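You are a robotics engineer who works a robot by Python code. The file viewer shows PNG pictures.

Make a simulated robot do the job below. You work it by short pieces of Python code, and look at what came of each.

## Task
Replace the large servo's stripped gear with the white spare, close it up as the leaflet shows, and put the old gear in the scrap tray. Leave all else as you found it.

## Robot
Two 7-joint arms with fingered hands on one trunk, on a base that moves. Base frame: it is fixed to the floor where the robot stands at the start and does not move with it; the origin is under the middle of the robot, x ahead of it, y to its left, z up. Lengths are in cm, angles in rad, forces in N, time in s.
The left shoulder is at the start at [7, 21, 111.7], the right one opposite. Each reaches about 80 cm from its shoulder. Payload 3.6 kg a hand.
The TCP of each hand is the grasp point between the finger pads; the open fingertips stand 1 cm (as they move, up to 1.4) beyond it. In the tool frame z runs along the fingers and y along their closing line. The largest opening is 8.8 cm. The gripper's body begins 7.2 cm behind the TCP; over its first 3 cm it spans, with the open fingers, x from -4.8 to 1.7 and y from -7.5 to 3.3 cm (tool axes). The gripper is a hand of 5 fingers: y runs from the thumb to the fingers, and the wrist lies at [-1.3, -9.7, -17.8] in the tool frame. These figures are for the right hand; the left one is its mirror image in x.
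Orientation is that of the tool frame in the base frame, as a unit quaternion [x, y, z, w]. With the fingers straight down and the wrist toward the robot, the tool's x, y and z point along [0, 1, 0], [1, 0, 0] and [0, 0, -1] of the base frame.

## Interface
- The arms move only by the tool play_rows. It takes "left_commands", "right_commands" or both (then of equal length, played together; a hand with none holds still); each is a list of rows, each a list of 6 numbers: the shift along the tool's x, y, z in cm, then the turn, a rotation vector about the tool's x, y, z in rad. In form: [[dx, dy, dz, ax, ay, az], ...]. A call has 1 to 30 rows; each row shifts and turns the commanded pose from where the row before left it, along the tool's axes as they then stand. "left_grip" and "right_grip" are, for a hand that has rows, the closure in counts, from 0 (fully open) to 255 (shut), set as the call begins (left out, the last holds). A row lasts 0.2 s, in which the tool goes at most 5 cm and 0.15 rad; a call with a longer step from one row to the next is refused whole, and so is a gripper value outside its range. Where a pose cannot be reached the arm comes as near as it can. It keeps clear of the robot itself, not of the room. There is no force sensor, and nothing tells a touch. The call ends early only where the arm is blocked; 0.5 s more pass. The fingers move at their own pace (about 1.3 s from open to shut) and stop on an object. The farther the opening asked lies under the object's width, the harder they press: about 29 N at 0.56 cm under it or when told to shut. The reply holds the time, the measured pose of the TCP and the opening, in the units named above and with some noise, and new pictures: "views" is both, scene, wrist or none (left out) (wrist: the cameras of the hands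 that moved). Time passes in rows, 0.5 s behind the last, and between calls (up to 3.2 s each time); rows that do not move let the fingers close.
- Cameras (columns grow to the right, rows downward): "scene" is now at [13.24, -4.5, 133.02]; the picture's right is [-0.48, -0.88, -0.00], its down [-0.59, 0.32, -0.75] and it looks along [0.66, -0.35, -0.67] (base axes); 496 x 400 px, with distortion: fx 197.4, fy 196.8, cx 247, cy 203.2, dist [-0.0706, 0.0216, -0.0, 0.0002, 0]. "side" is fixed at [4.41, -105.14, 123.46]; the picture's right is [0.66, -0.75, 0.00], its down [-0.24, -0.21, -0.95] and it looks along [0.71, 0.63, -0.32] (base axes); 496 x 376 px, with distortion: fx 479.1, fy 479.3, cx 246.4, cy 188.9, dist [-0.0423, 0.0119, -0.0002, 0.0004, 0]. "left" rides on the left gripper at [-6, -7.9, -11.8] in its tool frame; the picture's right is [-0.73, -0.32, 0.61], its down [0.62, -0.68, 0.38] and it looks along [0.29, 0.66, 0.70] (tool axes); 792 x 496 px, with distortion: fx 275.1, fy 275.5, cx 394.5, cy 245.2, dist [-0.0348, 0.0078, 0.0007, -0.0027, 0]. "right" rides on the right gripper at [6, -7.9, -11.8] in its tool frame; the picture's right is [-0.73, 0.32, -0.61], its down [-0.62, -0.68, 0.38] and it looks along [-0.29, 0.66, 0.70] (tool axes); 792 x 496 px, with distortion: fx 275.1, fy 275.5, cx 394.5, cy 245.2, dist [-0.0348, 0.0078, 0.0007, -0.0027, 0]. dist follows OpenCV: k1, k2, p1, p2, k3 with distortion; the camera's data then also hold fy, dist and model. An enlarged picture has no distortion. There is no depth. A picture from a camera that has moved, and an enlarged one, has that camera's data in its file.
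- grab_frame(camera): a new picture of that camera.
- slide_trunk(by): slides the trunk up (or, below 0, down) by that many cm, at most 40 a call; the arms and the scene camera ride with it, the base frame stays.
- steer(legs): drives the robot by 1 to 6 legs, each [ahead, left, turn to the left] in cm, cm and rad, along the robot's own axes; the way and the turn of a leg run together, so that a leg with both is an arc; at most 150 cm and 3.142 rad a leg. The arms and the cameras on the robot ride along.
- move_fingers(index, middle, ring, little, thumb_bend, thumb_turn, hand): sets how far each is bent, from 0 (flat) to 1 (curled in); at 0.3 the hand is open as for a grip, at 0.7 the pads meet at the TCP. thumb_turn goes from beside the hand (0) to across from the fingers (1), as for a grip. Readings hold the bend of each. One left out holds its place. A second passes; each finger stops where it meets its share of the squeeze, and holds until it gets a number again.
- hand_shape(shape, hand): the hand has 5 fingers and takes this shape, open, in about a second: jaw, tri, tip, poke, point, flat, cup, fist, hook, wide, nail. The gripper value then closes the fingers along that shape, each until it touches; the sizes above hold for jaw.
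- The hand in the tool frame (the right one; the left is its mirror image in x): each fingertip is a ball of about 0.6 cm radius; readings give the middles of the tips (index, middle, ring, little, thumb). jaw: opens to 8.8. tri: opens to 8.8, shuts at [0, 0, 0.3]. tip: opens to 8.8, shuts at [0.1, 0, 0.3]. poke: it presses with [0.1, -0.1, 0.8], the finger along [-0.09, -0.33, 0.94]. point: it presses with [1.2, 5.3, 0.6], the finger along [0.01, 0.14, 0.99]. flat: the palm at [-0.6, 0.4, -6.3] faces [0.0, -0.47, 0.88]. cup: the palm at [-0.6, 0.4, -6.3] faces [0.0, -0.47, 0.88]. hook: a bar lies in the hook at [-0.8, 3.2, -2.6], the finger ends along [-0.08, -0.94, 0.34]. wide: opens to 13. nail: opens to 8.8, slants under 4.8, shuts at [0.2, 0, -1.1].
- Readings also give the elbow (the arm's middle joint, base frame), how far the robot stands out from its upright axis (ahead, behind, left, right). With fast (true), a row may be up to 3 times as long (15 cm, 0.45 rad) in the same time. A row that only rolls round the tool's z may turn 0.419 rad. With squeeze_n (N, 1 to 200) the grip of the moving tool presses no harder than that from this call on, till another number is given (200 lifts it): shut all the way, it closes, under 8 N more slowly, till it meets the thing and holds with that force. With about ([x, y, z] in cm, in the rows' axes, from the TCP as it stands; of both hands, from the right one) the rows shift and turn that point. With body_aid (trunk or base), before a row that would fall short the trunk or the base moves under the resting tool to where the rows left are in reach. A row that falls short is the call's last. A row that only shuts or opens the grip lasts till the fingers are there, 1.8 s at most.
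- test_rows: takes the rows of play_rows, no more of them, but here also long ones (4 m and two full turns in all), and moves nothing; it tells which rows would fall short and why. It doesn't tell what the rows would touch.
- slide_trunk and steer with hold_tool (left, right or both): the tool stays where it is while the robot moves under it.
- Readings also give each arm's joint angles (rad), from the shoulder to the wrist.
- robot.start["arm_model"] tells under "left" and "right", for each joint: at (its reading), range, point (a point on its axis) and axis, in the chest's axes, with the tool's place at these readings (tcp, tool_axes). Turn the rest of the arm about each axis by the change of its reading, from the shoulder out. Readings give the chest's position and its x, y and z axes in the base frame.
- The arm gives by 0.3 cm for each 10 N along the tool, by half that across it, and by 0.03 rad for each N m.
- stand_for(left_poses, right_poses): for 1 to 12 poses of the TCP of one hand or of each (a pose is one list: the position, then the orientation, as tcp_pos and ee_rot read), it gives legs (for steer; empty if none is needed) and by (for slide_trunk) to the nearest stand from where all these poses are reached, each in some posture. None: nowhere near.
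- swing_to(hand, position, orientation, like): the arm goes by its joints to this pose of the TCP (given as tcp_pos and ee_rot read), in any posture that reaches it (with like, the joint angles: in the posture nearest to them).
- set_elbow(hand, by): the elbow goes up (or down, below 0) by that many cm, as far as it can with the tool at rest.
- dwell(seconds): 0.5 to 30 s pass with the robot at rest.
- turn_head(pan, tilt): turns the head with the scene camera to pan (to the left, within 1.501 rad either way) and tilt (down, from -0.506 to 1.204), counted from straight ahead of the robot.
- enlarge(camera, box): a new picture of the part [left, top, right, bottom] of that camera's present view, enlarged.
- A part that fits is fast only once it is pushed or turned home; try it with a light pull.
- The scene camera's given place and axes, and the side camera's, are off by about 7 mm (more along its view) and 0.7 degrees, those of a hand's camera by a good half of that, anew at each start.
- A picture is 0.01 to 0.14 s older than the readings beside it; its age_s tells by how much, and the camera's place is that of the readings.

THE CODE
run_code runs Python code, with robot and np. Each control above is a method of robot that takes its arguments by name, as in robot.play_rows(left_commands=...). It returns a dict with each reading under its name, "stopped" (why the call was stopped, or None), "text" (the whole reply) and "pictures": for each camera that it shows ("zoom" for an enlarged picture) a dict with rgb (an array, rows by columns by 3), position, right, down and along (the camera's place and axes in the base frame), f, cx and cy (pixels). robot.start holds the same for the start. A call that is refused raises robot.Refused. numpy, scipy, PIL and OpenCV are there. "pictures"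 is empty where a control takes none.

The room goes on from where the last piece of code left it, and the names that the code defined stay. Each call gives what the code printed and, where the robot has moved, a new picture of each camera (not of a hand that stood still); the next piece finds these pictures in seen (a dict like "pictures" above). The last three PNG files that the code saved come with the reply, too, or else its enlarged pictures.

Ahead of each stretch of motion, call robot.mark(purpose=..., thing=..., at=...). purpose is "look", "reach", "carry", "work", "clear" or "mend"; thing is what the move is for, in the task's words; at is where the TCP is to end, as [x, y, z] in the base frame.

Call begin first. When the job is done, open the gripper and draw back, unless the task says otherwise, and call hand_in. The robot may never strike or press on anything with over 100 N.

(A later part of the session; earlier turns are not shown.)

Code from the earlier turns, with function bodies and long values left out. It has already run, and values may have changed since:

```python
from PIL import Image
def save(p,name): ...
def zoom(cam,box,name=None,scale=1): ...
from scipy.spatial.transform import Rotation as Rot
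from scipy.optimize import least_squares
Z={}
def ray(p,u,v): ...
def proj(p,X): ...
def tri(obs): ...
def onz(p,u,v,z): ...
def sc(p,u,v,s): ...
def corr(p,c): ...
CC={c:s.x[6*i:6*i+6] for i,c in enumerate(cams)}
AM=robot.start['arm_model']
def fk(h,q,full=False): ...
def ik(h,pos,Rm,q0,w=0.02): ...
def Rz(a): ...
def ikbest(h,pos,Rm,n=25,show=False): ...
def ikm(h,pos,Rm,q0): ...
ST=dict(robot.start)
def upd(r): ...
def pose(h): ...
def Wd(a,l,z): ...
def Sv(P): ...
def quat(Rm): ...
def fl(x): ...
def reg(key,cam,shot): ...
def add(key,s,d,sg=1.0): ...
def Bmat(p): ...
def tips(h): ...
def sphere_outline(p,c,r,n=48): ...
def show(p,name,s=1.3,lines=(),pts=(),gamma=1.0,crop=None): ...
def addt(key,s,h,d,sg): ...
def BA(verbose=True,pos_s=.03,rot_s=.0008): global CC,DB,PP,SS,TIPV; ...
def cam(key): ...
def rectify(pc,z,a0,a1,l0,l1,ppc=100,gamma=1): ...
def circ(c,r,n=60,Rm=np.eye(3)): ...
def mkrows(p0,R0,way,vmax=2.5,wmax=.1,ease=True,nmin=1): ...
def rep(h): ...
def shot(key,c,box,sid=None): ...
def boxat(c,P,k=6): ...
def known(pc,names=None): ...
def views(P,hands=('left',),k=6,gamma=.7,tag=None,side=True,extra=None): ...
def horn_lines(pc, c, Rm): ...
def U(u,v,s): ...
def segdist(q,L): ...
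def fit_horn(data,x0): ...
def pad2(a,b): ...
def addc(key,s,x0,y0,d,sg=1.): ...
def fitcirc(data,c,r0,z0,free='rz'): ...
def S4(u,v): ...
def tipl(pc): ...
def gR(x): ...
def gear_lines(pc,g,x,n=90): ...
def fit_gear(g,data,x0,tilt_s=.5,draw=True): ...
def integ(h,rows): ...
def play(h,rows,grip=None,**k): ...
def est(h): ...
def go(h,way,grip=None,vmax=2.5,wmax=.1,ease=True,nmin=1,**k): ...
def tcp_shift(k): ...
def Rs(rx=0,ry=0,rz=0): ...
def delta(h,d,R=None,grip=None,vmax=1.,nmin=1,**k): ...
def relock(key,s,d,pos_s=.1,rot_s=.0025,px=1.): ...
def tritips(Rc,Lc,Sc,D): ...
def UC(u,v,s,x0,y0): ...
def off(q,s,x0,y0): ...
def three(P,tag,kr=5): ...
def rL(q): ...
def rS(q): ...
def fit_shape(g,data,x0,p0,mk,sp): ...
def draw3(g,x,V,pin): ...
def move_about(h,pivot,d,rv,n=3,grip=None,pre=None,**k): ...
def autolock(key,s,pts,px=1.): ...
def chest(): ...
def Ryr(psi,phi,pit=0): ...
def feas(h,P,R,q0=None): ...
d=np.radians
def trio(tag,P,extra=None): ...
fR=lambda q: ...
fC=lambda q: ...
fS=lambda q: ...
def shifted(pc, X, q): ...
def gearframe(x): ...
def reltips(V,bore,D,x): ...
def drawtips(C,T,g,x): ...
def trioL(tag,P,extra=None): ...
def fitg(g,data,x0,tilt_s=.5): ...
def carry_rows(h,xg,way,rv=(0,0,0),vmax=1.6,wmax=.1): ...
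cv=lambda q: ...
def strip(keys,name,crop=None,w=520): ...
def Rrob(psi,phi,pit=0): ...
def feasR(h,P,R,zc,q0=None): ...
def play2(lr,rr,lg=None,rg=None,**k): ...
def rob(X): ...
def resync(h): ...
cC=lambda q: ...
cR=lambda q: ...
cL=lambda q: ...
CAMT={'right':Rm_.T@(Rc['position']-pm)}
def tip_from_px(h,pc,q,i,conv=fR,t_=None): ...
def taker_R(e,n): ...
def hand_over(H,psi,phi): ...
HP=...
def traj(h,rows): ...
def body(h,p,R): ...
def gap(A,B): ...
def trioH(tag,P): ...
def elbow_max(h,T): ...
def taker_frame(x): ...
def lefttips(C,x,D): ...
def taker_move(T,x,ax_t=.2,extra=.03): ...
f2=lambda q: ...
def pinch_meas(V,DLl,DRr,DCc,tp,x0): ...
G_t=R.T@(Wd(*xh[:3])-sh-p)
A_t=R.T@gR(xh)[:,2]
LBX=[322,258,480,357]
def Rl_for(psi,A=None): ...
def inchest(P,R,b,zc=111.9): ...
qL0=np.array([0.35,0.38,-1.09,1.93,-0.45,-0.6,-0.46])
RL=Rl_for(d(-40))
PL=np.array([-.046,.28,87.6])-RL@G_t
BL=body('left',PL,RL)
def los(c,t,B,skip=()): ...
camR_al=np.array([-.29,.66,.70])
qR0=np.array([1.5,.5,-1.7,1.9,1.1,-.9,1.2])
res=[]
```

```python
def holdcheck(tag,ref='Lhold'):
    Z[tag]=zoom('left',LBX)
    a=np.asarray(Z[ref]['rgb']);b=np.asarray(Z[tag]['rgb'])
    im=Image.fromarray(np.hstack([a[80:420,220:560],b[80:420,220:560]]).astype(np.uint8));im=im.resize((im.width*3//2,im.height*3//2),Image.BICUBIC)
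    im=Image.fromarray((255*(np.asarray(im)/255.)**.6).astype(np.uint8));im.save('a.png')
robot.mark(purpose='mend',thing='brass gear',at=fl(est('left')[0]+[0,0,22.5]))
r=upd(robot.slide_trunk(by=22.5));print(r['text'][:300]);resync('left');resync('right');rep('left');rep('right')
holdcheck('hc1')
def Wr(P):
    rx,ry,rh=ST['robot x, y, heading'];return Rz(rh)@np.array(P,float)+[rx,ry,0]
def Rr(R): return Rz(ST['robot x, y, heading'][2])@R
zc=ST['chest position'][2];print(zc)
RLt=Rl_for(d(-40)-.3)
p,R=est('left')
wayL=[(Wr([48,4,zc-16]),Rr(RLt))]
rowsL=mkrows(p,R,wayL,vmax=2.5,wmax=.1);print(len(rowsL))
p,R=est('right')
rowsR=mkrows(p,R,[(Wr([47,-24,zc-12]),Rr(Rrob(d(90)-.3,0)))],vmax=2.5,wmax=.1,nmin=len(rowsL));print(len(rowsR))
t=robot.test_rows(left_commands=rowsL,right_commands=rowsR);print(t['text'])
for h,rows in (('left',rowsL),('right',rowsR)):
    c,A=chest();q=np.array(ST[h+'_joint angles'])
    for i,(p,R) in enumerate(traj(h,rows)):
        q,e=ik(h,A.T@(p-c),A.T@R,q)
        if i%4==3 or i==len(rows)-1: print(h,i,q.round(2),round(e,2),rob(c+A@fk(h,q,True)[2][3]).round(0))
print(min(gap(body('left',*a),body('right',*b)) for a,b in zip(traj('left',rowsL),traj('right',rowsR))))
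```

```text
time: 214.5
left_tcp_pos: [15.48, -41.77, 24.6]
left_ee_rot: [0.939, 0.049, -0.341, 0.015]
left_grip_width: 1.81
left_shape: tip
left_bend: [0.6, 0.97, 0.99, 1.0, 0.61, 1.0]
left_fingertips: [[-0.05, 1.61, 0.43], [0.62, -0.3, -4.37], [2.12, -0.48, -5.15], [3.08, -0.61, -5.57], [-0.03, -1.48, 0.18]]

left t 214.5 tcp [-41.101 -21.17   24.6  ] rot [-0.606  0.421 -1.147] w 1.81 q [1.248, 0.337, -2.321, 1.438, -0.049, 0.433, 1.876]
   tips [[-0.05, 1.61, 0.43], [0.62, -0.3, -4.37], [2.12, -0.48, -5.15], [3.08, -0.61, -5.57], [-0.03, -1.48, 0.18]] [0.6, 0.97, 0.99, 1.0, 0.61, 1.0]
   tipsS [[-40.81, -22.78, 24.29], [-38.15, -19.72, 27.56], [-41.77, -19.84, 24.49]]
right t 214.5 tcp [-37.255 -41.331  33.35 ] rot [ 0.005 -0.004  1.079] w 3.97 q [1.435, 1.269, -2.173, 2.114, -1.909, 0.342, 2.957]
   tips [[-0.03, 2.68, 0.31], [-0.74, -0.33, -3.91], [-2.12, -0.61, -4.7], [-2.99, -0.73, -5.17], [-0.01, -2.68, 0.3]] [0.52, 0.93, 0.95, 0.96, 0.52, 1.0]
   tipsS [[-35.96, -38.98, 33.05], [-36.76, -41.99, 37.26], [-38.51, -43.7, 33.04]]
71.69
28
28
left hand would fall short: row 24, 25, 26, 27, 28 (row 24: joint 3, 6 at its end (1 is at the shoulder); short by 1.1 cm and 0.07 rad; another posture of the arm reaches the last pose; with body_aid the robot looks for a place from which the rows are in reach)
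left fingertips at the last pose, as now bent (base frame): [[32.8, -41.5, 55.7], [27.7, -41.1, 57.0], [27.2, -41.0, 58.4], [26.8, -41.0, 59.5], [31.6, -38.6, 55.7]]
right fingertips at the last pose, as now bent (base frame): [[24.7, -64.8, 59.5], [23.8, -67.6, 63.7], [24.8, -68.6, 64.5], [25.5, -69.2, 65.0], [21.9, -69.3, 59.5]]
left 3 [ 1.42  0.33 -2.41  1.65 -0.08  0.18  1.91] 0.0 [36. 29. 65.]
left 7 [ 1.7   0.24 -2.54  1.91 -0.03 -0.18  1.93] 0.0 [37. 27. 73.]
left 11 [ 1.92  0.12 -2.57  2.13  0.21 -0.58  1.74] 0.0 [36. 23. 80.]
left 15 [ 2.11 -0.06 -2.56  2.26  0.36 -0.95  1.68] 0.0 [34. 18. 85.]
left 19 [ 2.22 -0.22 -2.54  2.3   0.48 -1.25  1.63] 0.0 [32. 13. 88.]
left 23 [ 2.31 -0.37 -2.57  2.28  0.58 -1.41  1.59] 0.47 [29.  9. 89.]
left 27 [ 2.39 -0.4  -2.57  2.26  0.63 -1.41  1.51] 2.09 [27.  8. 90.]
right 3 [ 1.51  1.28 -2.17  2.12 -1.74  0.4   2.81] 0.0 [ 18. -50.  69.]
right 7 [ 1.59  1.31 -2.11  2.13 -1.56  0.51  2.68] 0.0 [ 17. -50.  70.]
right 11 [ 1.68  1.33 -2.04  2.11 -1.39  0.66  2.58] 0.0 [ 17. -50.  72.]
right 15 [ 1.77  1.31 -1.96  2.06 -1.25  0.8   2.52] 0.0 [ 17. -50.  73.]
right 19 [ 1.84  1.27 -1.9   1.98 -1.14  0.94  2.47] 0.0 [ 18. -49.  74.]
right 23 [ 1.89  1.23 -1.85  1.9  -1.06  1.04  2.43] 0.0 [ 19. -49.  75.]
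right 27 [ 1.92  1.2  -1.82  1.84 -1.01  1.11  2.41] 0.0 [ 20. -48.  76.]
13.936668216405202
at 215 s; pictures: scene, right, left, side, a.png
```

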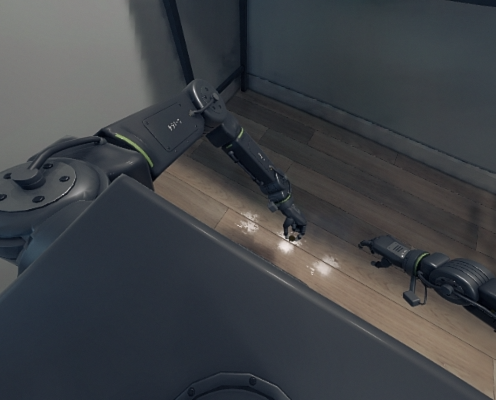

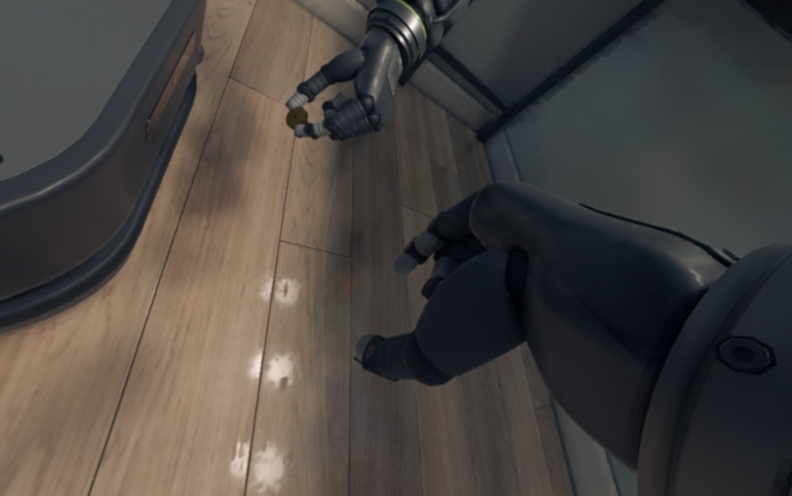

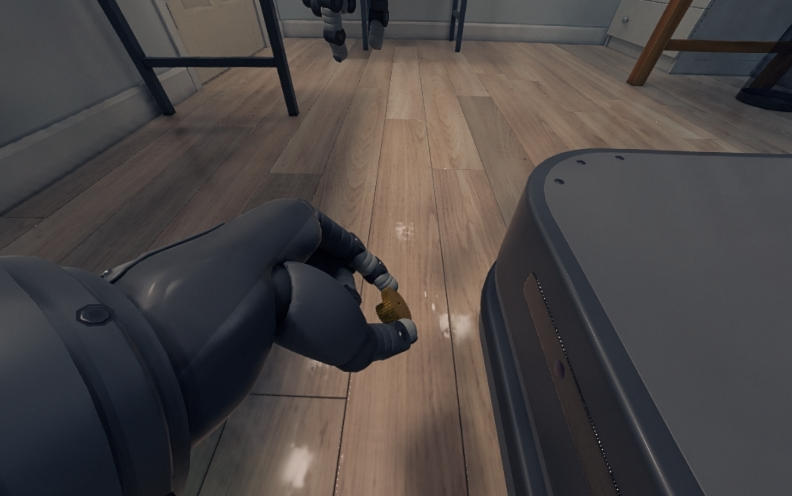

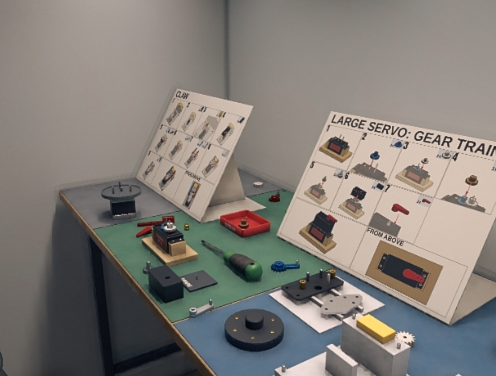

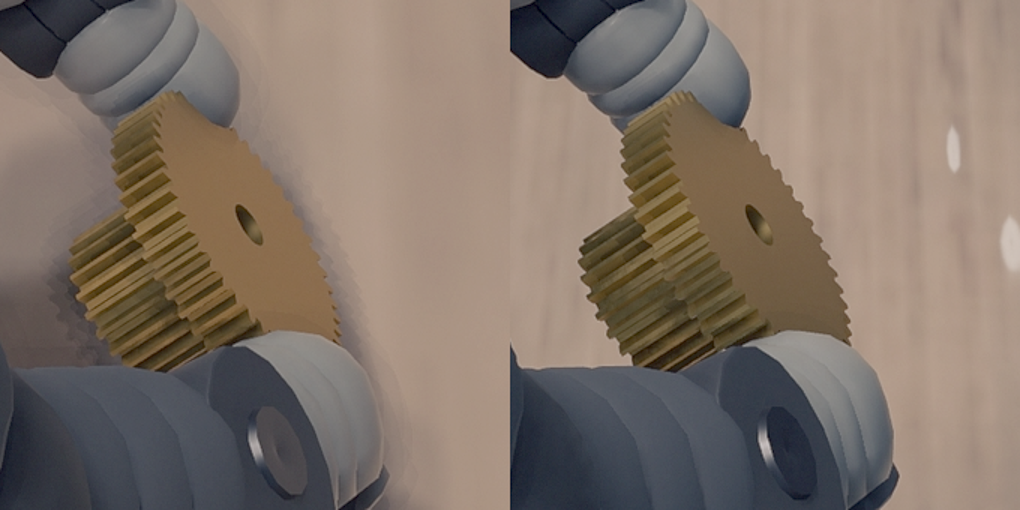

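```python
c,A=chest()
PLt=Wr([48,4,zc-16]);RLw=Rr(RLt)
q1,e,m=ikm('left',A.T@(PLt-c),A.T@RLw,np.array([.3,.2,-.8,1.9,-.8,-.9,-.5]));print(q1,e,m)
q0=np.array(ST['left_joint angles']);BR=body('right',*pose('right'))
for s in np.linspace(0,1,11):
    q=q0+s*(q1-q0);p,R,Pj=fk('left',q,True);p=c+A@p;R=A@R
    print(round(s,1),rob(p).round(1),'elbow',rob(c+A@Pj[3]).round(0),'axis',(Rz(.268)@R@A_t).round(2),'gap',round(gap(body('left',p,R),BR),1))
print(ST['right_elbow'],ST['stands out'])
```

```text
[ 0.071 -0.016 -0.732  2.257 -0.766 -1.045 -0.924] 0.001367173604427644 0.2562164635695896
0.0 [32.7 -1.6 24.9] elbow [34. 29. 60.] axis [ 0.79  0.3  -0.54] gap 13.9
0.1 [29.7 -8.5 26.1] elbow [33. 28. 57.] axis [ 0.93  0.09 -0.36] gap 9.0
0.2 [ 27.9 -14.9  29. ] elbow [32. 27. 55.] axis [ 0.99 -0.03 -0.11] gap 4.5
0.3 [ 27.5 -20.3  33.5] elbow [30. 25. 52.] axis [ 0.99 -0.03  0.17] gap 3.4
0.4 [ 28.8 -23.9  39. ] elbow [28. 24. 50.] axis [0.9  0.09 0.43] gap -1.4
0.5 [ 31.7 -25.3  44.9] elbow [26. 23. 47.] axis [0.74 0.25 0.62] gap -1.9
0.6 [ 35.7 -24.   50.3] elbow [23. 22. 46.] axis [0.52 0.4  0.76] gap -1.6
0.7 [ 40.3 -20.   54.4] elbow [20. 21. 44.] axis [0.27 0.46 0.85] gap 3.9
0.8 [ 44.5 -13.6  56.7] elbow [17. 20. 43.] axis [0.06 0.4  0.92] gap 10.1
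0.9 [47.3 -5.3 57. ] elbow [14. 19. 42.] axis [-0.05  0.23  0.97] gap 16.2
1.0 [48.   4.  55.7] elbow [11. 19. 41.] axis [-0.  0.  1.] gap 21.6
[-11.06, -84.13, 68.4] [46.5, 26.7, 36.8, 56.9]
at 215 s; pictures: none, as the robot has not moved
```

```python
def ik_el(h,P,R,q0,ez):
    lo,hi=np.array(AM[h]['range']).T
    def f(q):
        p,Rr_,Pj=fk(h,q,True);return np.r_[p-P,20*Rot.from_matrix(Rr_@R.T).as_rotvec(),.1*(Pj[3][2]-ez)]
    s=least_squares(f,np.clip(q0,lo+1e-3,hi-1e-3),bounds=(lo,hi));return s.x,np.linalg.norm(s.fun[:6]),min((s.x-lo).min(),(hi-s.x).min())
PLt=Wr([50,4,zc-16])
rowsL=mkrows(*est('left'),[(PLt,RLw)],vmax=2.5,wmax=.1)
T=traj('left',rowsL);q=q0.copy()
for i in (0,6,10,14,18):
    p,R=T[i]
    qq=q0.copy()
    for j in range(i+1): qq,e=ik('left',A.T@(T[j][0]-c),A.T@T[j][1],qq)
    z0=fk('left',qq,True)[2][3][2];o=[]
    for ez in np.arange(z0,-34,-4):
        qq,e,m=ik_el('left',A.T@(p-c),A.T@R,qq,ez);el=rob(c+A@fk('left',qq,True)[2][3])
        print(i,round(ez),qq.round(2),round(e,2),round(m,2),el.round(0))
    print()
```

```text
0 -11 [ 1.27  0.33 -2.33  1.47 -0.06  0.39  1.88] 0.0 0.23 [34. 29. 61.]
0 -15 [ 1.08  0.46 -2.01  1.47 -0.75  0.48  2.38] 0.0 0.56 [31. 32. 57.]
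0 -19 [ 0.86  0.51 -1.67  1.47 -1.17  0.66  2.6 ] 0.0 0.4 [28. 34. 53.]
0 -23 [ 0.62  0.49 -1.31  1.47 -1.46  0.87  2.68] 0.0 0.32 [24. 33. 49.]
0 -27 [ 0.38  0.38 -0.92  1.47 -1.73  1.13  2.68] 0.0 0.28 [19. 30. 45.]
0 -31 [ 0.18  0.17 -0.53  1.47 -2.03  1.41  2.58] 0.01 0.0 [15. 25. 42.]

6 -1 [ 1.63  0.27 -2.51  1.83 -0.06 -0.07  1.93] 0.0 0.06 [37. 28. 71.]
6 -5 [ 1.47  0.43 -2.28  1.83  1.16 -0.22  0.55] 0.0 0.28 [35. 32. 67.]
6 -9 [ 1.3   0.53 -2.05  1.83  1.24 -0.4   0.32] 0.0 0.51 [33. 35. 63.]
6 -13 [ 1.11  0.6  -1.81  1.83  1.22 -0.58  0.19] 0.0 0.68 [30. 36. 59.]
6 -17 [ 0.89  0.61 -1.54  1.83  1.17 -0.75  0.08] 0.0 0.67 [28. 36. 55.]
6 -21 [ 0.67  0.58 -1.27  1.83  1.11 -0.93 -0.03] 0.0 0.49 [24. 36. 51.]
6 -25 [ 0.45  0.49 -0.98  1.83  1.01 -1.12 -0.15] 0.0 0.29 [20. 33. 47.]
6 -29 [ 0.22  0.29 -0.65  1.83  0.85 -1.37 -0.34] 0.0 0.05 [16. 28. 43.]
6 -33 [ 0.18  0.24 -0.59  1.83  0.81 -1.41 -0.39] 0.03 0.0 [15. 27. 42.]

10 7 [ 1.87  0.16 -2.57  2.06  0.18 -0.46  1.75] 0.0 0.0 [37. 25. 78.]
10 3 [ 1.73  0.33 -2.39  2.06  0.46 -0.53  1.29] 0.0 0.18 [36. 29. 74.]
10 -1 [ 1.59  0.45 -2.22  2.06  0.61 -0.63  0.99] 0.0 0.35 [35. 33. 70.]
10 -5 [ 1.43  0.54 -2.03  2.06  0.68 -0.73  0.77] 0.0 0.45 [34. 35. 66.]
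10 -9 [ 1.25  0.6  -1.83  2.06  0.72 -0.84  0.59] 0.0 0.45 [32. 36. 62.]
10 -13 [ 1.06  0.62 -1.61  2.06  0.73 -0.95  0.43] 0.0 0.45 [30. 37. 58.]
10 -17 [ 0.85  0.61 -1.39  2.06  0.71 -1.07  0.28] 0.0 0.35 [27. 36. 54.]
10 -21 [ 0.65  0.56 -1.16  2.06  0.68 -1.19  0.12] 0.0 0.23 [24. 35. 50.]
10 -25 [ 0.44  0.45 -0.92  2.06  0.61 -1.32 -0.07] 0.0 0.09 [20. 32. 46.]
10 -29 [ 0.31  0.34 -0.76  2.06  0.55 -1.41 -0.21] 0.03 0.0 [18. 29. 44.]
10 -33 [ 0.3   0.34 -0.75  2.06  0.55 -1.41 -0.22] 0.1 0.0 [17. 29. 44.]

14 13 [ 2.07  0.   -2.56  2.21  0.32 -0.83  1.68] 0.0 0.0 [35. 20. 84.]
14 9 [ 1.92  0.19 -2.42  2.21  0.41 -0.92  1.37] 0.0 0.15 [36. 25. 80.]
14 5 [ 1.78  0.32 -2.28  2.21  0.44 -1.    1.16] 0.0 0.29 [36. 29. 76.]
14 1 [ 1.64  0.42 -2.13  2.21  0.46 -1.07  0.97] 0.0 0.31 [36. 31. 72.]
14 -3 [ 1.49  0.49 -1.97  2.21  0.46 -1.15  0.81] 0.0 0.27 [35. 33. 68.]
14 -7 [ 1.32  0.54 -1.81  2.21  0.44 -1.22  0.66] 0.0 0.2 [33. 35. 64.]
14 -11 [ 1.14  0.56 -1.63  2.21  0.42 -1.28  0.51] 0.0 0.13 [32. 35. 60.]
14 -15 [ 0.96  0.56 -1.44  2.21  0.39 -1.35  0.35] 0.0 0.07 [29. 35. 56.]
14 -19 [ 0.77  0.52 -1.25  2.21  0.34 -1.41  0.18] 0.0 0.0 [27. 34. 52.]
14 -23 [ 0.71  0.51 -1.2   2.21  0.32 -1.41  0.13] 0.15 0.0 [26. 34. 51.]
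14 -27 [ 0.67  0.5  -1.15  2.21  0.31 -1.41  0.09] 0.31 0.0 [25. 33. 50.]
14 -31 [ 0.62  0.49 -1.11  2.21  0.29 -1.41  0.05] 0.48 0.0 [24. 33. 49.]

18 16 [ 2.19 -0.17 -2.56  2.26  0.44 -1.14  1.62] 0.0 0.01 [33. 15. 87.]
18 12 [ 2.03  0.06 -2.42  2.26  0.42 -1.26  1.34] 0.0 0.15 [35. 21. 83.]
18 8 [ 1.88  0.2  -2.3   2.26  0.39 -1.34  1.14] 0.0 0.07 [36. 25. 79.]
18 4 [ 1.74  0.3  -2.17  2.26  0.34 -1.41  0.97] 0.0 0.01 [37. 28. 75.]
18 0 [ 1.7   0.34 -2.13  2.26  0.33 -1.41  0.91] 0.16 0.0 [36. 29. 74.]
18 -4 [ 1.66  0.37 -2.09  2.26  0.32 -1.41  0.86] 0.34 0.0 [36. 30. 73.]
18 -8 [ 1.61  0.4  -2.05  2.26  0.3  -1.41  0.81] 0.55 0.0 [36. 31. 72.]
18 -12 [ 1.55  0.44 -1.99  2.26  0.28 -1.41  0.74] 0.78 0.0 [36. 32. 70.]
18 -16 [ 1.48  0.48 -1.92  2.26  0.25 -1.41  0.66] 1.04 0.0 [35. 33. 68.]
18 -20 [ 1.36  0.52 -1.8   2.26  0.21 -1.41  0.55] 1.37 0.0 [34. 34. 65.]
18 -24 [-0.13 -0.4  -0.48  2.26 -0.42 -1.26 -1.24] 0.0 0.0 [ 6.  8. 44.]
18 -28 [-0.11 -0.35 -0.5   2.26 -0.42 -1.28 -1.19] 0.0 0.05 [ 6.  9. 43.]
18 -32 [ 0.08 -0.06 -0.64  2.26 -0.34 -1.41 -0.84] 0.01 0.0 [12. 17. 41.]
at 215 s; pictures: none, as the robot has not moved
```

```python
lo,hi=np.array(AM['left']['range']).T
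def simpath(h,p,R,way,q,verbose=False):
    lo,hi=np.array(AM[h]['range']).T;c,A=chest()
    rows=mkrows(p,R,way,vmax=3,wmax=.12,ease=False);mm=9;ee=0
    for w in rows:
        p=p+R@np.array(w[:3]);R=R@Rot.from_rotvec(w[3:]).as_matrix()
        q,e=ik(h,A.T@(p-c),A.T@R,q);m=min((q-lo).min(),(hi-q).min());mm=min(mm,m);ee=max(ee,e)
        if verbose: print(rob(p).round(0),q.round(2),round(e,2),rob(c+A@fk(h,q,True)[2][3]).round(0))
    return q,mm,ee
out=[]
PF=Wr([53,3.5,zc-16])
for P1 in ([42,2,-38],[46,0,-34],[44,-4,-34]):
  for y1,r1 in ((-70,-5),(-80,5),(-80,20)):
    p1,R1=Wr([P1[0],P1[1],zc+P1[2]]),Rr(Rrob(d(y1),d(r1)))
    qa,ma,ea=simpath('left',*est('left'),[(p1,R1)],q0)
    for ez in (-18,-24):
        qb=qa.copy();z0=fk('left',qb,True)[2][3][2]
        for z_ in np.linspace(z0,ez,6): qb,e,mb=ik_el('left',A.T@(p1-c),A.T@R1,qb,z_)
        for P2,y2,r2 in (([52,-2,-30],-85,55),([53,0,-26],-75,70),([53,-4,-32],-80,83)):
            qc,mc,ec=simpath('left',p1,R1,[(Wr([P2[0],P2[1],zc+P2[2]]),Rr(Rrob(d(y2),d(r2)))),(PF,RLw)],qb)
            out.append((round(min(ma,mb,mc),2),round(ma,2),round(mb,2),round(mc,2),P1,y1,r1,round(z0),ez,P2,y2,r2,qc.round(2).tolist()))
out.sort(key=lambda x:-x[3])
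for o in out[:14]: print([float(x) for x in o[:4]],o[4:])
```

```text
[0.0, 0.0, 0.25, 0.27] ([42, 2, -38], -80, 5, 4, -24, [53, -4, -32], -80, 83, [0.34, 0.12, -0.81, 2.1, -0.66, -1.15, -0.71])
[0.0, 0.0, 0.24, 0.26] ([46, 0, -34], -80, 20, 7, -24, [53, -4, -32], -80, 83, [0.35, 0.12, -0.81, 2.1, -0.66, -1.15, -0.7])
[0.0, 0.0, 0.38, 0.23] ([42, 2, -38], -80, 20, 3, -24, [53, -4, -32], -80, 83, [0.38, 0.15, -0.84, 2.1, -0.66, -1.18, -0.66])
[0.02, 0.02, 0.23, 0.2] ([42, 2, -38], -70, -5, 3, -24, [53, -4, -32], -80, 83, [0.43, 0.19, -0.89, 2.1, -0.64, -1.22, -0.61])
[0.0, 0.0, 0.23, 0.17] ([44, -4, -34], -80, 20, 8, -24, [53, -4, -32], -80, 83, [0.46, 0.22, -0.92, 2.1, -0.63, -1.24, -0.57])
[0.0, 0.0, 0.24, 0.16] ([46, 0, -34], -80, 20, 7, -24, [52, -2, -30], -85, 55, [0.48, 0.23, -0.94, 2.1, -0.63, -1.26, -0.55])
[0.03, 0.03, 0.12, 0.16] ([44, -4, -34], -80, 5, 7, -24, [53, -4, -32], -80, 83, [0.4, 0.16, -0.86, 2.1, -0.65, -1.19, -0.64])
[0.0, 0.0, 0.25, 0.15] ([42, 2, -38], -80, 5, 4, -24, [52, -2, -30], -85, 55, [0.48, 0.23, -0.94, 2.1, -0.63, -1.26, -0.55])
[0.0, 0.0, 0.24, 0.15] ([46, 0, -34], -80, 20, 7, -24, [53, 0, -26], -75, 70, [0.5, 0.24, -0.96, 2.1, -0.62, -1.27, -0.53])
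[0.03, 0.03, 0.12, 0.15] ([44, -4, -34], -80, 5, 7, -24, [52, -2, -30], -85, 55, [0.49, 0.24, -0.95, 2.1, -0.62, -1.26, -0.54])
[0.0, 0.0, 0.25, 0.14] ([42, 2, -38], -80, 5, 4, -24, [53, 0, -26], -75, 70, [0.51, 0.25, -0.97, 2.1, -0.62, -1.28, -0.52])
[0.02, 0.02, 0.09, 0.14] ([46, 0, -34], -80, 5, 7, -24, [53, -4, -32], -80, 83, [0.3, 0.07, -0.76, 2.1, -0.68, -1.1, -0.77])
[0.02, 0.02, 0.09, 0.13] ([46, 0, -34], -80, 5, 7, -24, [52, -2, -30], -85, 55, [0.42, 0.19, -0.88, 2.1, -0.64, -1.21, -0.61])
[0.04, 0.04, 0.1, 0.13] ([44, -4, -34], -70, -5, 6, -24, [53, -4, -32], -80, 83, [0.48, 0.23, -0.94, 2.1, -0.63, -1.26, -0.55])
at 215 s; pictures: none, as the robot has not moved
```

```python
p1,R1=Wr([42,2,zc-38]),Rr(Rrob(d(-80),d(15)))
rowsR=mkrows(*est('right'),[(Wr([47,-22,zc-12]),Rr(Rrob(d(90)-.3,0)))],vmax=2.8,wmax=.1)
rowsL=mkrows(*est('left'),[(p1,R1)],vmax=2.5,wmax=.1,nmin=len(rowsR));print(len(rowsL),len(rowsR))
t=robot.test_rows(left_commands=rowsL,right_commands=rowsR);print(t['text'])
print(min(gap(body('left',*a),body('right',*b)) for a,b in zip(traj('left',rowsL),traj('right',rowsR))))
if 'fall short' not in t['text']:
    robot.mark(purpose='mend',thing='brass gear',at=fl(p1))
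    play2(rowsL,rowsR)
    holdcheck('hc2');print(rob(np.array(ST['left_elbow'])),ST['chest position'],ST['stands out'])
```

```text
14 14
every row is in reach
left fingertips at the last pose, as now bent (base frame): [[25.5, -42.2, 33.4], [25.1, -40.2, 38.2], [26.3, -40.1, 39.2], [27.2, -40.1, 40.0], [25.7, -39.1, 33.6]]
right fingertips at the last pose, as now bent (base frame): [[25.3, -62.9, 59.5], [24.3, -65.7, 63.7], [25.3, -66.7, 64.5], [26.0, -67.3, 65.0], [22.4, -67.4, 59.5]]
14.27933653524718
left t 217.8 tcp [-31.75  -17.347  33.76 ] rot [ 0.216 -0.187 -1.379] w 1.81 q [1.77, 0.293, -2.56, 1.99, -0.091, -0.407, 1.518]
   tips [[-0.05, 1.61, 0.43], [0.62, -0.3, -4.37], [2.12, -0.48, -5.15], [3.08, -0.61, -5.57], [-0.03, -1.48, 0.18]] [0.6, 0.97, 0.99, 1.0, 0.61, 1.0]
   tipsS [[-31.39, -18.92, 33.34], [-32.34, -17.13, 38.14], [-32.0, -15.89, 33.57]]
   meas-cmd [ 0.012  0.143  0.07  -0.005 -0.002  0.008]
right t 217.8 tcp [-26.764 -41.395  59.87 ] rot [-0.     0.003  1.269] w 3.97 q [1.869, 1.171, -1.737, 1.876, -1.061, 1.103, 2.499]
   tips [[-0.03, 2.68, 0.31], [-0.74, -0.33, -3.91], [-2.12, -0.61, -4.7], [-2.99, -0.73, -5.17], [-0.01, -2.68, 0.3]] [0.52, 0.93, 0.95, 0.96, 0.52, 1.0]
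   tipsS [[-25.94, -38.85, 59.55], [-26.15, -41.92, 63.78], [-27.55, -43.96, 59.58]]
   meas-cmd [ 0.001  0.095  0.179 -0.002  0.002 -0.001]
[36.634 28.26  75.23 ] [-15.52, -31.63, 71.64] [52.6, 26.7, 35.2, 55.1]
at 218 s; pictures: scene, right, left, side, a.png
```

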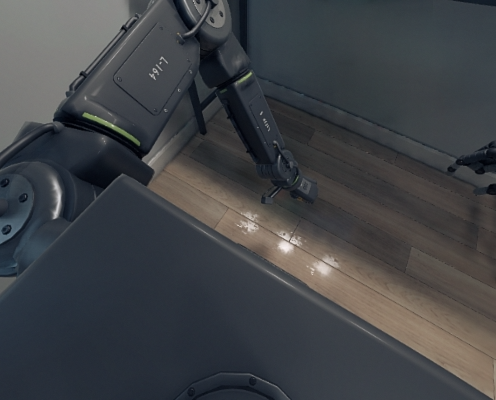

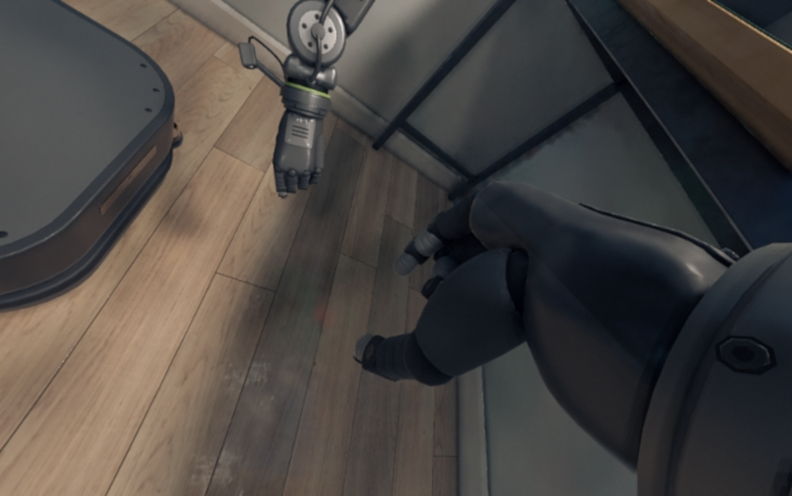

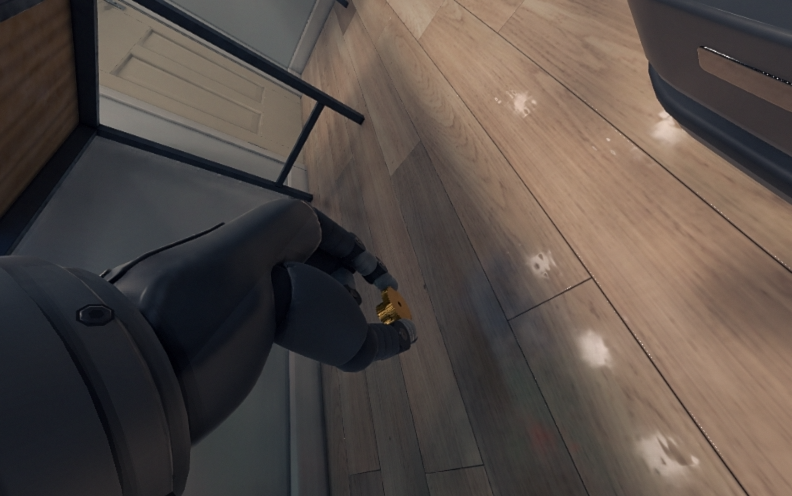

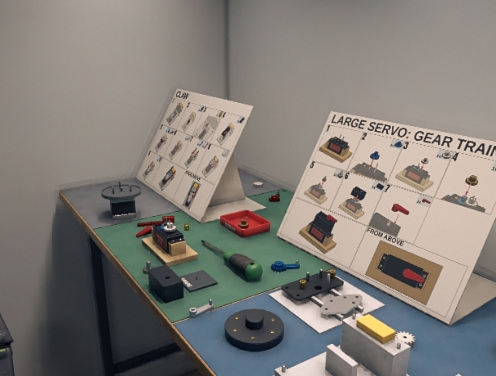

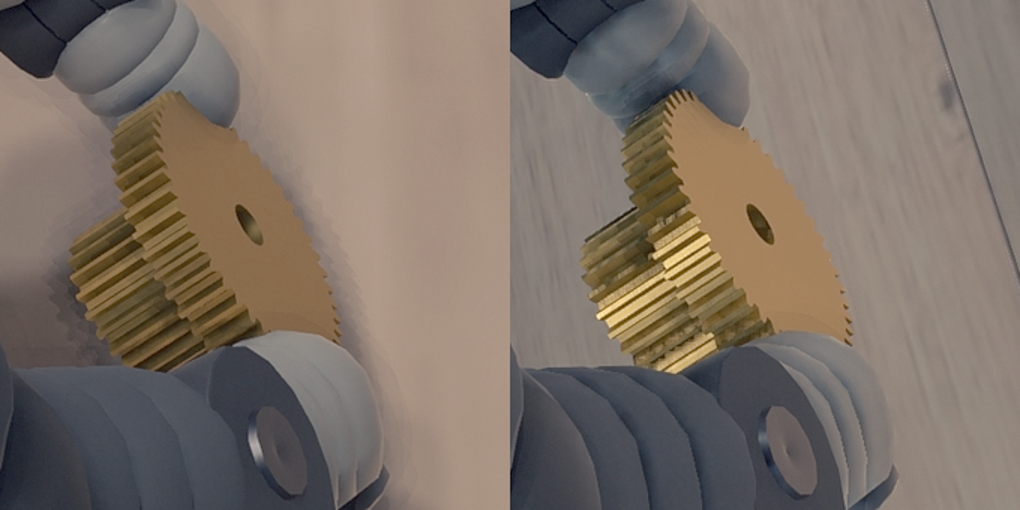

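```python
c,A=chest();p,R=pose('left');qb=np.array(ST['left_joint angles'])
for z_ in np.arange(3,-30,-4):
    qb,e,mb=ik_el('left',A.T@(p-c),A.T@R,qb,z_);print(z_,qb.round(2),round(e,2),round(mb,2),rob(c+A@fk('left',qb,True)[2][3]).round(0))
r=upd(robot.set_elbow(hand='left',by=-29));rep('left');print(rob(np.array(ST['left_elbow'])),r.get('stopped'))
resync('left');holdcheck('hc3')
way=[(Wr([53,-3,zc-30]),Rr(Rrob(d(-78),d(80)))),(PF,RLw)]
rowsL=mkrows(*est('left'),way,vmax=2.5,wmax=.1);print(len(rowsL))
print(robot.test_rows(left_commands=rowsL)['text'])
simpath('left',*est('left'),way,np.array(ST['left_joint angles']),True)
print(min(gap(body('left',*a),body('right',*pose('right'))) for a in traj('left',rowsL)))
```

```text
3 [ 1.75  0.3  -2.54  1.98 -0.07 -0.4   1.48] 0.0 0.02 [36. 29. 75.]
-1 [ 1.61  0.46 -2.34  1.98  0.3  -0.43  0.94] 0.0 0.22 [35. 33. 71.]
-5 [ 1.44  0.57 -2.13  1.98  0.53 -0.51  0.55] 0.0 0.44 [33. 36. 67.]
-9 [ 1.25  0.65 -1.9   1.98  0.66 -0.61  0.27] 0.0 0.54 [31. 37. 63.]
-13 [ 1.05  0.68 -1.66  1.98  0.72 -0.72  0.05] 0.0 0.54 [29. 38. 59.]
-17 [ 0.83  0.67 -1.4   1.98  0.75 -0.84 -0.14] 0.0 0.54 [26. 38. 55.]
-21 [ 0.61  0.62 -1.14  1.98  0.74 -0.97 -0.31] 0.0 0.45 [23. 37. 51.]
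-25 [ 0.4   0.51 -0.87  1.98  0.7  -1.12 -0.51] 0.0 0.3 [19. 34. 47.]
-29 [ 0.18  0.28 -0.57  1.98  0.6  -1.31 -0.78] 0.0 0.1 [15. 28. 43.]
left t 220.1 tcp [-31.832 -17.349  33.7  ] rot [ 0.213 -0.184 -1.379] w 1.82 q [0.59, 0.616, -1.107, 1.983, 0.745, -0.986, -0.333]
   tips [[-0.04, 1.52, 0.44], [0.62, -0.3, -4.37], [2.12, -0.48, -5.15], [3.08, -0.61, -5.57], [-0.03, -1.48, 0.18]] [0.6, 0.97, 0.99, 1.0, 0.61, 1.0]
   tipsS [[-31.48, -18.83, 33.27], [-32.4, -17.13, 38.08], [-32.08, -15.89, 33.51]]
[22.912 36.842 50.28 ] None
23
every row is in reach
left fingertips at the last pose, as now bent (base frame): [[37.4, -43.5, 55.7], [32.4, -43.2, 57.0], [31.8, -43.1, 58.5], [31.4, -43.1, 59.5], [36.3, -40.7, 55.7]]
[43.  2. 35.] [ 0.58  0.59 -1.11  2.    0.6  -0.98 -0.31] 0.0 [22. 36. 50.]
[44.  1. 35.] [ 0.56  0.57 -1.12  2.02  0.45 -0.98 -0.3 ] 0.0 [22. 35. 49.]
[45.  1. 36.] [ 0.55  0.54 -1.13  2.02  0.31 -0.98 -0.29] 0.0 [22. 35. 49.]
[46.  0. 37.] [ 0.53  0.52 -1.13  2.02  0.17 -0.97 -0.29] 0.0 [22. 34. 48.]
[48. -1. 38.] [ 0.52  0.49 -1.14  2.    0.02 -0.95 -0.29] 0.0 [22. 33. 48.]
[49. -1. 39.] [ 0.5   0.46 -1.15  1.98 -0.12 -0.92 -0.29] 0.0 [22. 32. 47.]
[50. -2. 39.] [ 0.49  0.43 -1.15  1.95 -0.26 -0.88 -0.28] 0.0 [21. 32. 47.]
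[51. -2. 40.] [ 0.47  0.4  -1.15  1.9  -0.41 -0.84 -0.27] 0.0 [21. 31. 46.]
[52. -3. 41.] [ 0.46  0.37 -1.15  1.85 -0.57 -0.79 -0.24] 0.0 [21. 30. 46.]
[53. -3. 42.] [ 0.46  0.34 -1.14  1.82 -0.68 -0.78 -0.22] 0.0 [21. 29. 46.]
[53. -1. 45.] [ 0.47  0.34 -1.12  1.9  -0.65 -0.89 -0.27] 0.0 [21. 29. 46.]
[53. -0. 48.] [ 0.48  0.34 -1.09  1.96 -0.63 -1.   -0.33] 0.0 [22. 29. 46.]
[53.  1. 50.] [ 0.5   0.32 -1.07  2.02 -0.62 -1.1  -0.38] 0.0 [22. 28. 46.]
[53.  2. 53.] [ 0.52  0.3  -1.04  2.06 -0.61 -1.21 -0.43] 0.0 [23. 28. 46.]
[53.  4. 56.] [ 0.55  0.27 -1.01  2.1  -0.6  -1.3  -0.48] 0.0 [24. 27. 47.]
14.1639575961763
at 220 s; pictures: scene, side, a.png
```

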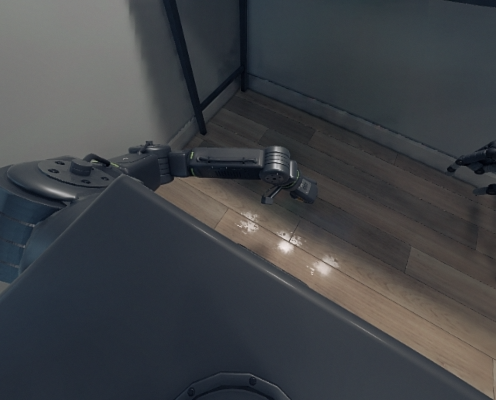

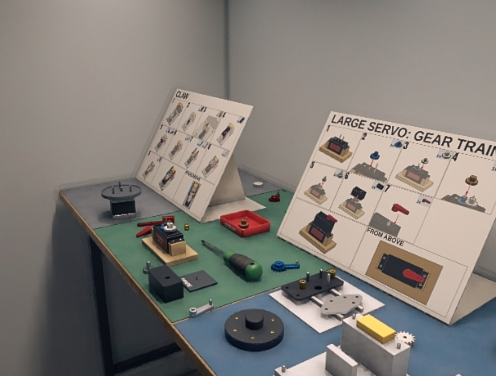

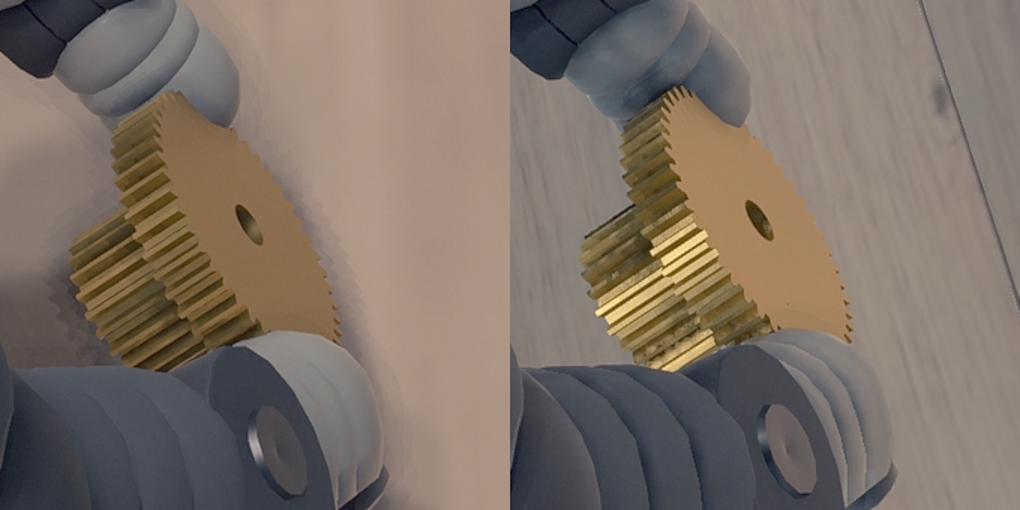

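```python
PF=Wr([53,3.5,zc-17.5])
way=[(Wr([52.5,-1,zc-28]),Rr(Rrob(d(-75),d(72)))),(PF,RLw)]
rowsL=mkrows(*est('left'),way,vmax=2.5,wmax=.1);print(len(rowsL))
t=robot.test_rows(left_commands=rowsL)['text'];print(t)
if 'fall short' not in t:
    robot.mark(purpose='mend',thing='brass gear',at=fl(PF))
    play('left',rowsL)
    holdcheck('hc4');print(rob(np.array(ST['left_elbow'])),ST['chest position'],ST['stands out'],ST['robot x, y, heading'])
```

```text
19
every row is in reach
left fingertips at the last pose, as now bent (base frame): [[37.3, -43.5, 54.2], [32.3, -43.2, 55.5], [31.8, -43.1, 57.0], [31.4, -43.1, 58.0], [36.3, -40.7, 54.3]]
left t 224.4 tcp [-20.76  -16.092  54.18 ] rot [ 1.309 -0.728 -0.81 ] w 1.82 q [0.494, 0.267, -0.988, 2.089, -0.639, -1.253, -0.483]
   tips [[-0.04, 1.52, 0.44], [0.62, -0.3, -4.37], [2.12, -0.48, -5.15], [3.08, -0.61, -5.57], [-0.03, -1.48, 0.18]] [0.6, 0.97, 0.99, 1.0, 0.61, 1.0]
   tipsS [[-19.58, -17.14, 54.1], [-24.52, -18.12, 55.34], [-21.41, -14.75, 54.11]]
   meas-cmd [ 0.004 -0.1   -0.011 -0.     0.002 -0.005] mean [ 0.002 -0.05  -0.006 -0.     0.001 -0.003]
[22.635 27.049 45.56 ] [-15.55, -31.64, 71.66] [55.2, 26.7, 33.7, 55.1] [-15.57, -31.5, -0.268]
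at 224 s; pictures: scene, left, side, a.png
```

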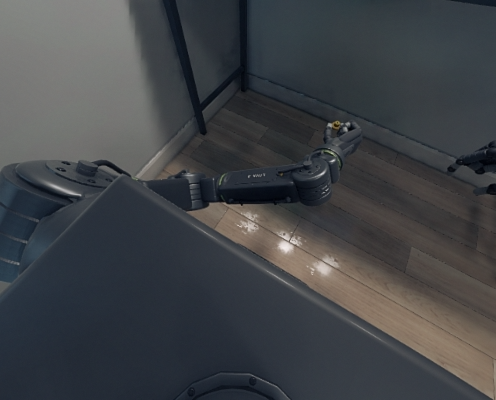

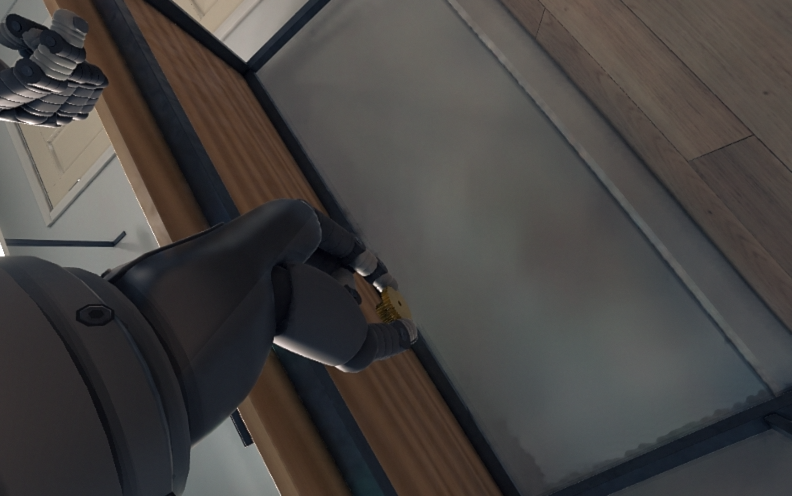

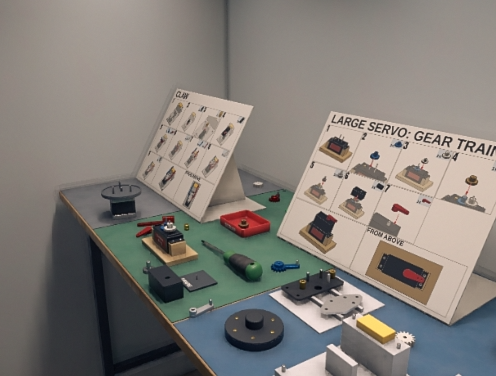

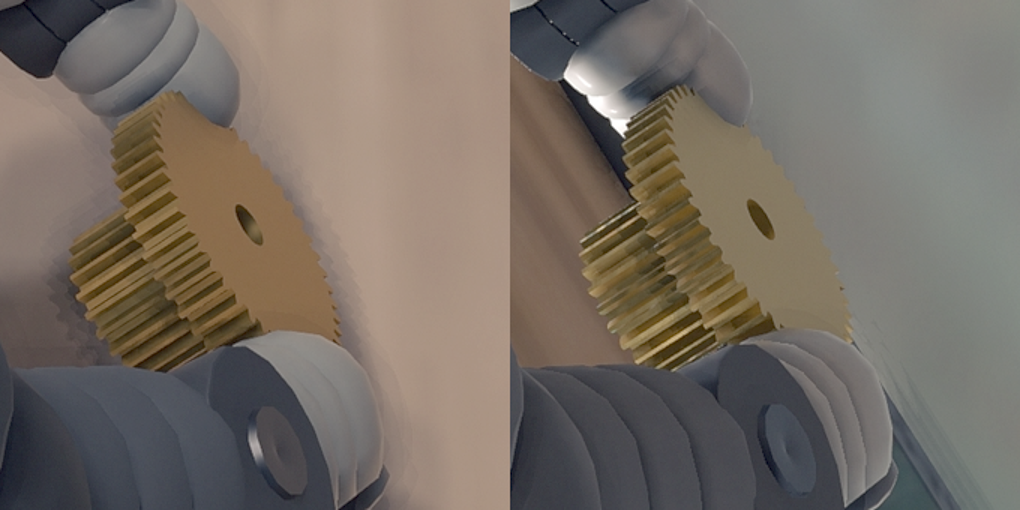

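```python
for c_,nm in (('left','a.png'),('right','b.png')):
    pc=corr(robot.grab_frame(camera=c_)['pictures'][c_],CC[c_])
    L=[]
    for z_ in (79.75,77.):
        X=np.array([Wd(-10.5,l,z_) for l in np.linspace(-60,15,60)]);v=(X-pc['position'])@pc['along']/np.linalg.norm(X-pc['position'],axis=1)
        if (v>.5).sum()>1: L.append(proj(pc,X[v>.5]))
    show(pc,nm,1.3,gamma=.7,lines=L)
```

```text
at 224 s; pictures: a.png, b.png
```

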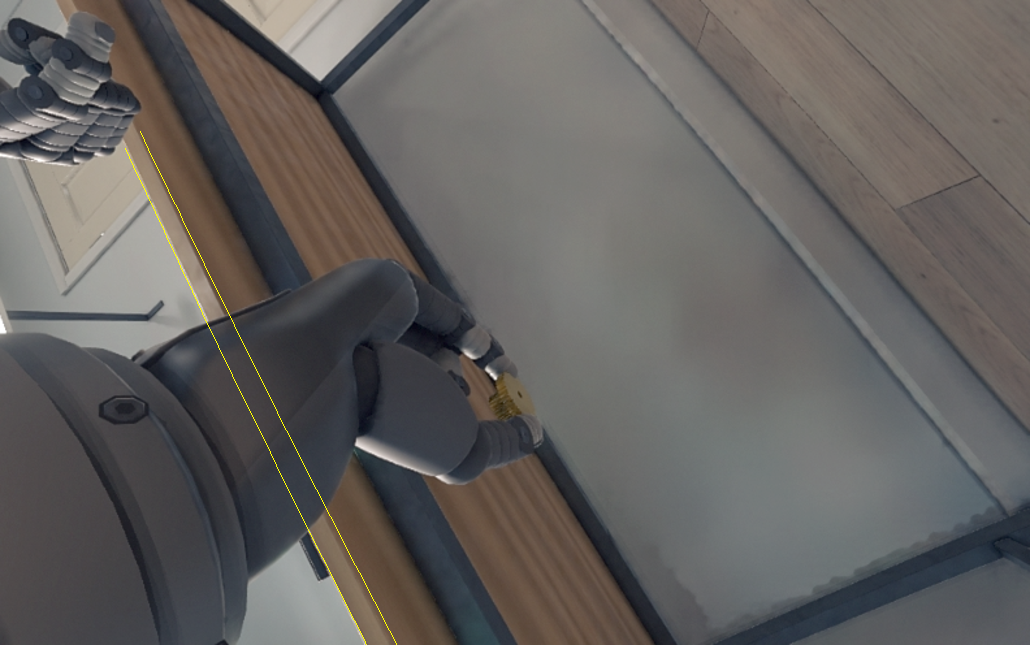

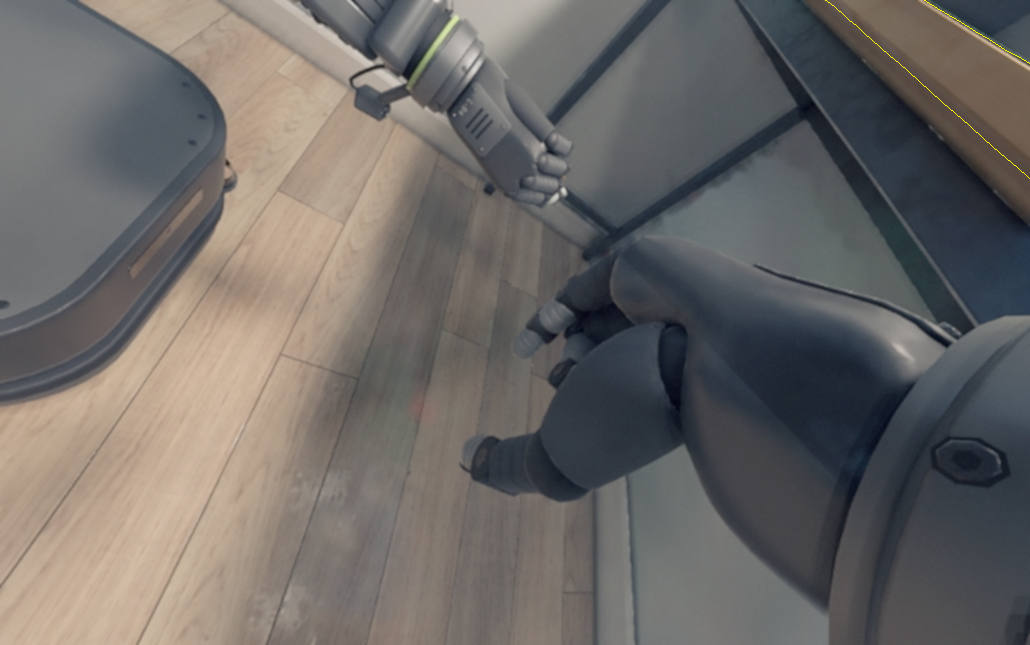

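```python
robot.mark(purpose='mend',thing='brass gear',at=fl(Wd(-2.4,-.5,94.2)))
r=upd(robot.slide_trunk(by=40));print(r.get('stopped'),ST['chest position'],ST['stands out']);rep('left');rep('right')
r=upd(robot.turn_head(pan=0.06,tilt=0.8))
holdcheck('hc5')
rx,ry,rh=ST['robot x, y, heading'];b=Sv(np.array([rx,ry,0]));print(b,rh)
```

```text
None [-15.47, -31.66, 111.4] [55.2, 26.7, 33.6, 55.1]
left t 230.0 tcp [-20.629 -16.305  94.15 ] rot [ 1.312 -0.73  -0.809] w 1.82 q [0.494, 0.267, -0.986, 2.091, -0.641, -1.255, -0.485]
   tips [[-0.04, 1.52, 0.44], [0.62, -0.3, -4.37], [2.12, -0.48, -5.15], [3.08, -0.61, -5.57], [-0.03, -1.48, 0.18]] [0.6, 0.97, 0.99, 1.0, 0.61, 1.0]
   tipsS [[-19.45, -17.36, 94.07], [-24.39, -18.33, 95.29], [-21.28, -14.96, 94.08]]
right t 230.0 tcp [-26.702 -41.43   99.73 ] rot [-0.002  0.001  1.269] w 3.97 q [1.894, 1.169, -1.766, 1.876, -1.051, 1.094, 2.494]
   tips [[-0.03, 2.68, 0.31], [-0.74, -0.33, -3.91], [-2.12, -0.61, -4.7], [-2.99, -0.73, -5.17], [-0.01, -2.68, 0.3]] [0.52, 0.93, 0.95, 0.96, 0.52, 1.0]
   tipsS [[-25.88, -38.88, 99.41], [-26.09, -41.96, 103.64], [-27.49, -43.99, 99.44]]
[-73.763 -19.488   0.   ] -0.268
at 231 s; pictures: scene, right, left, side, a.png
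```

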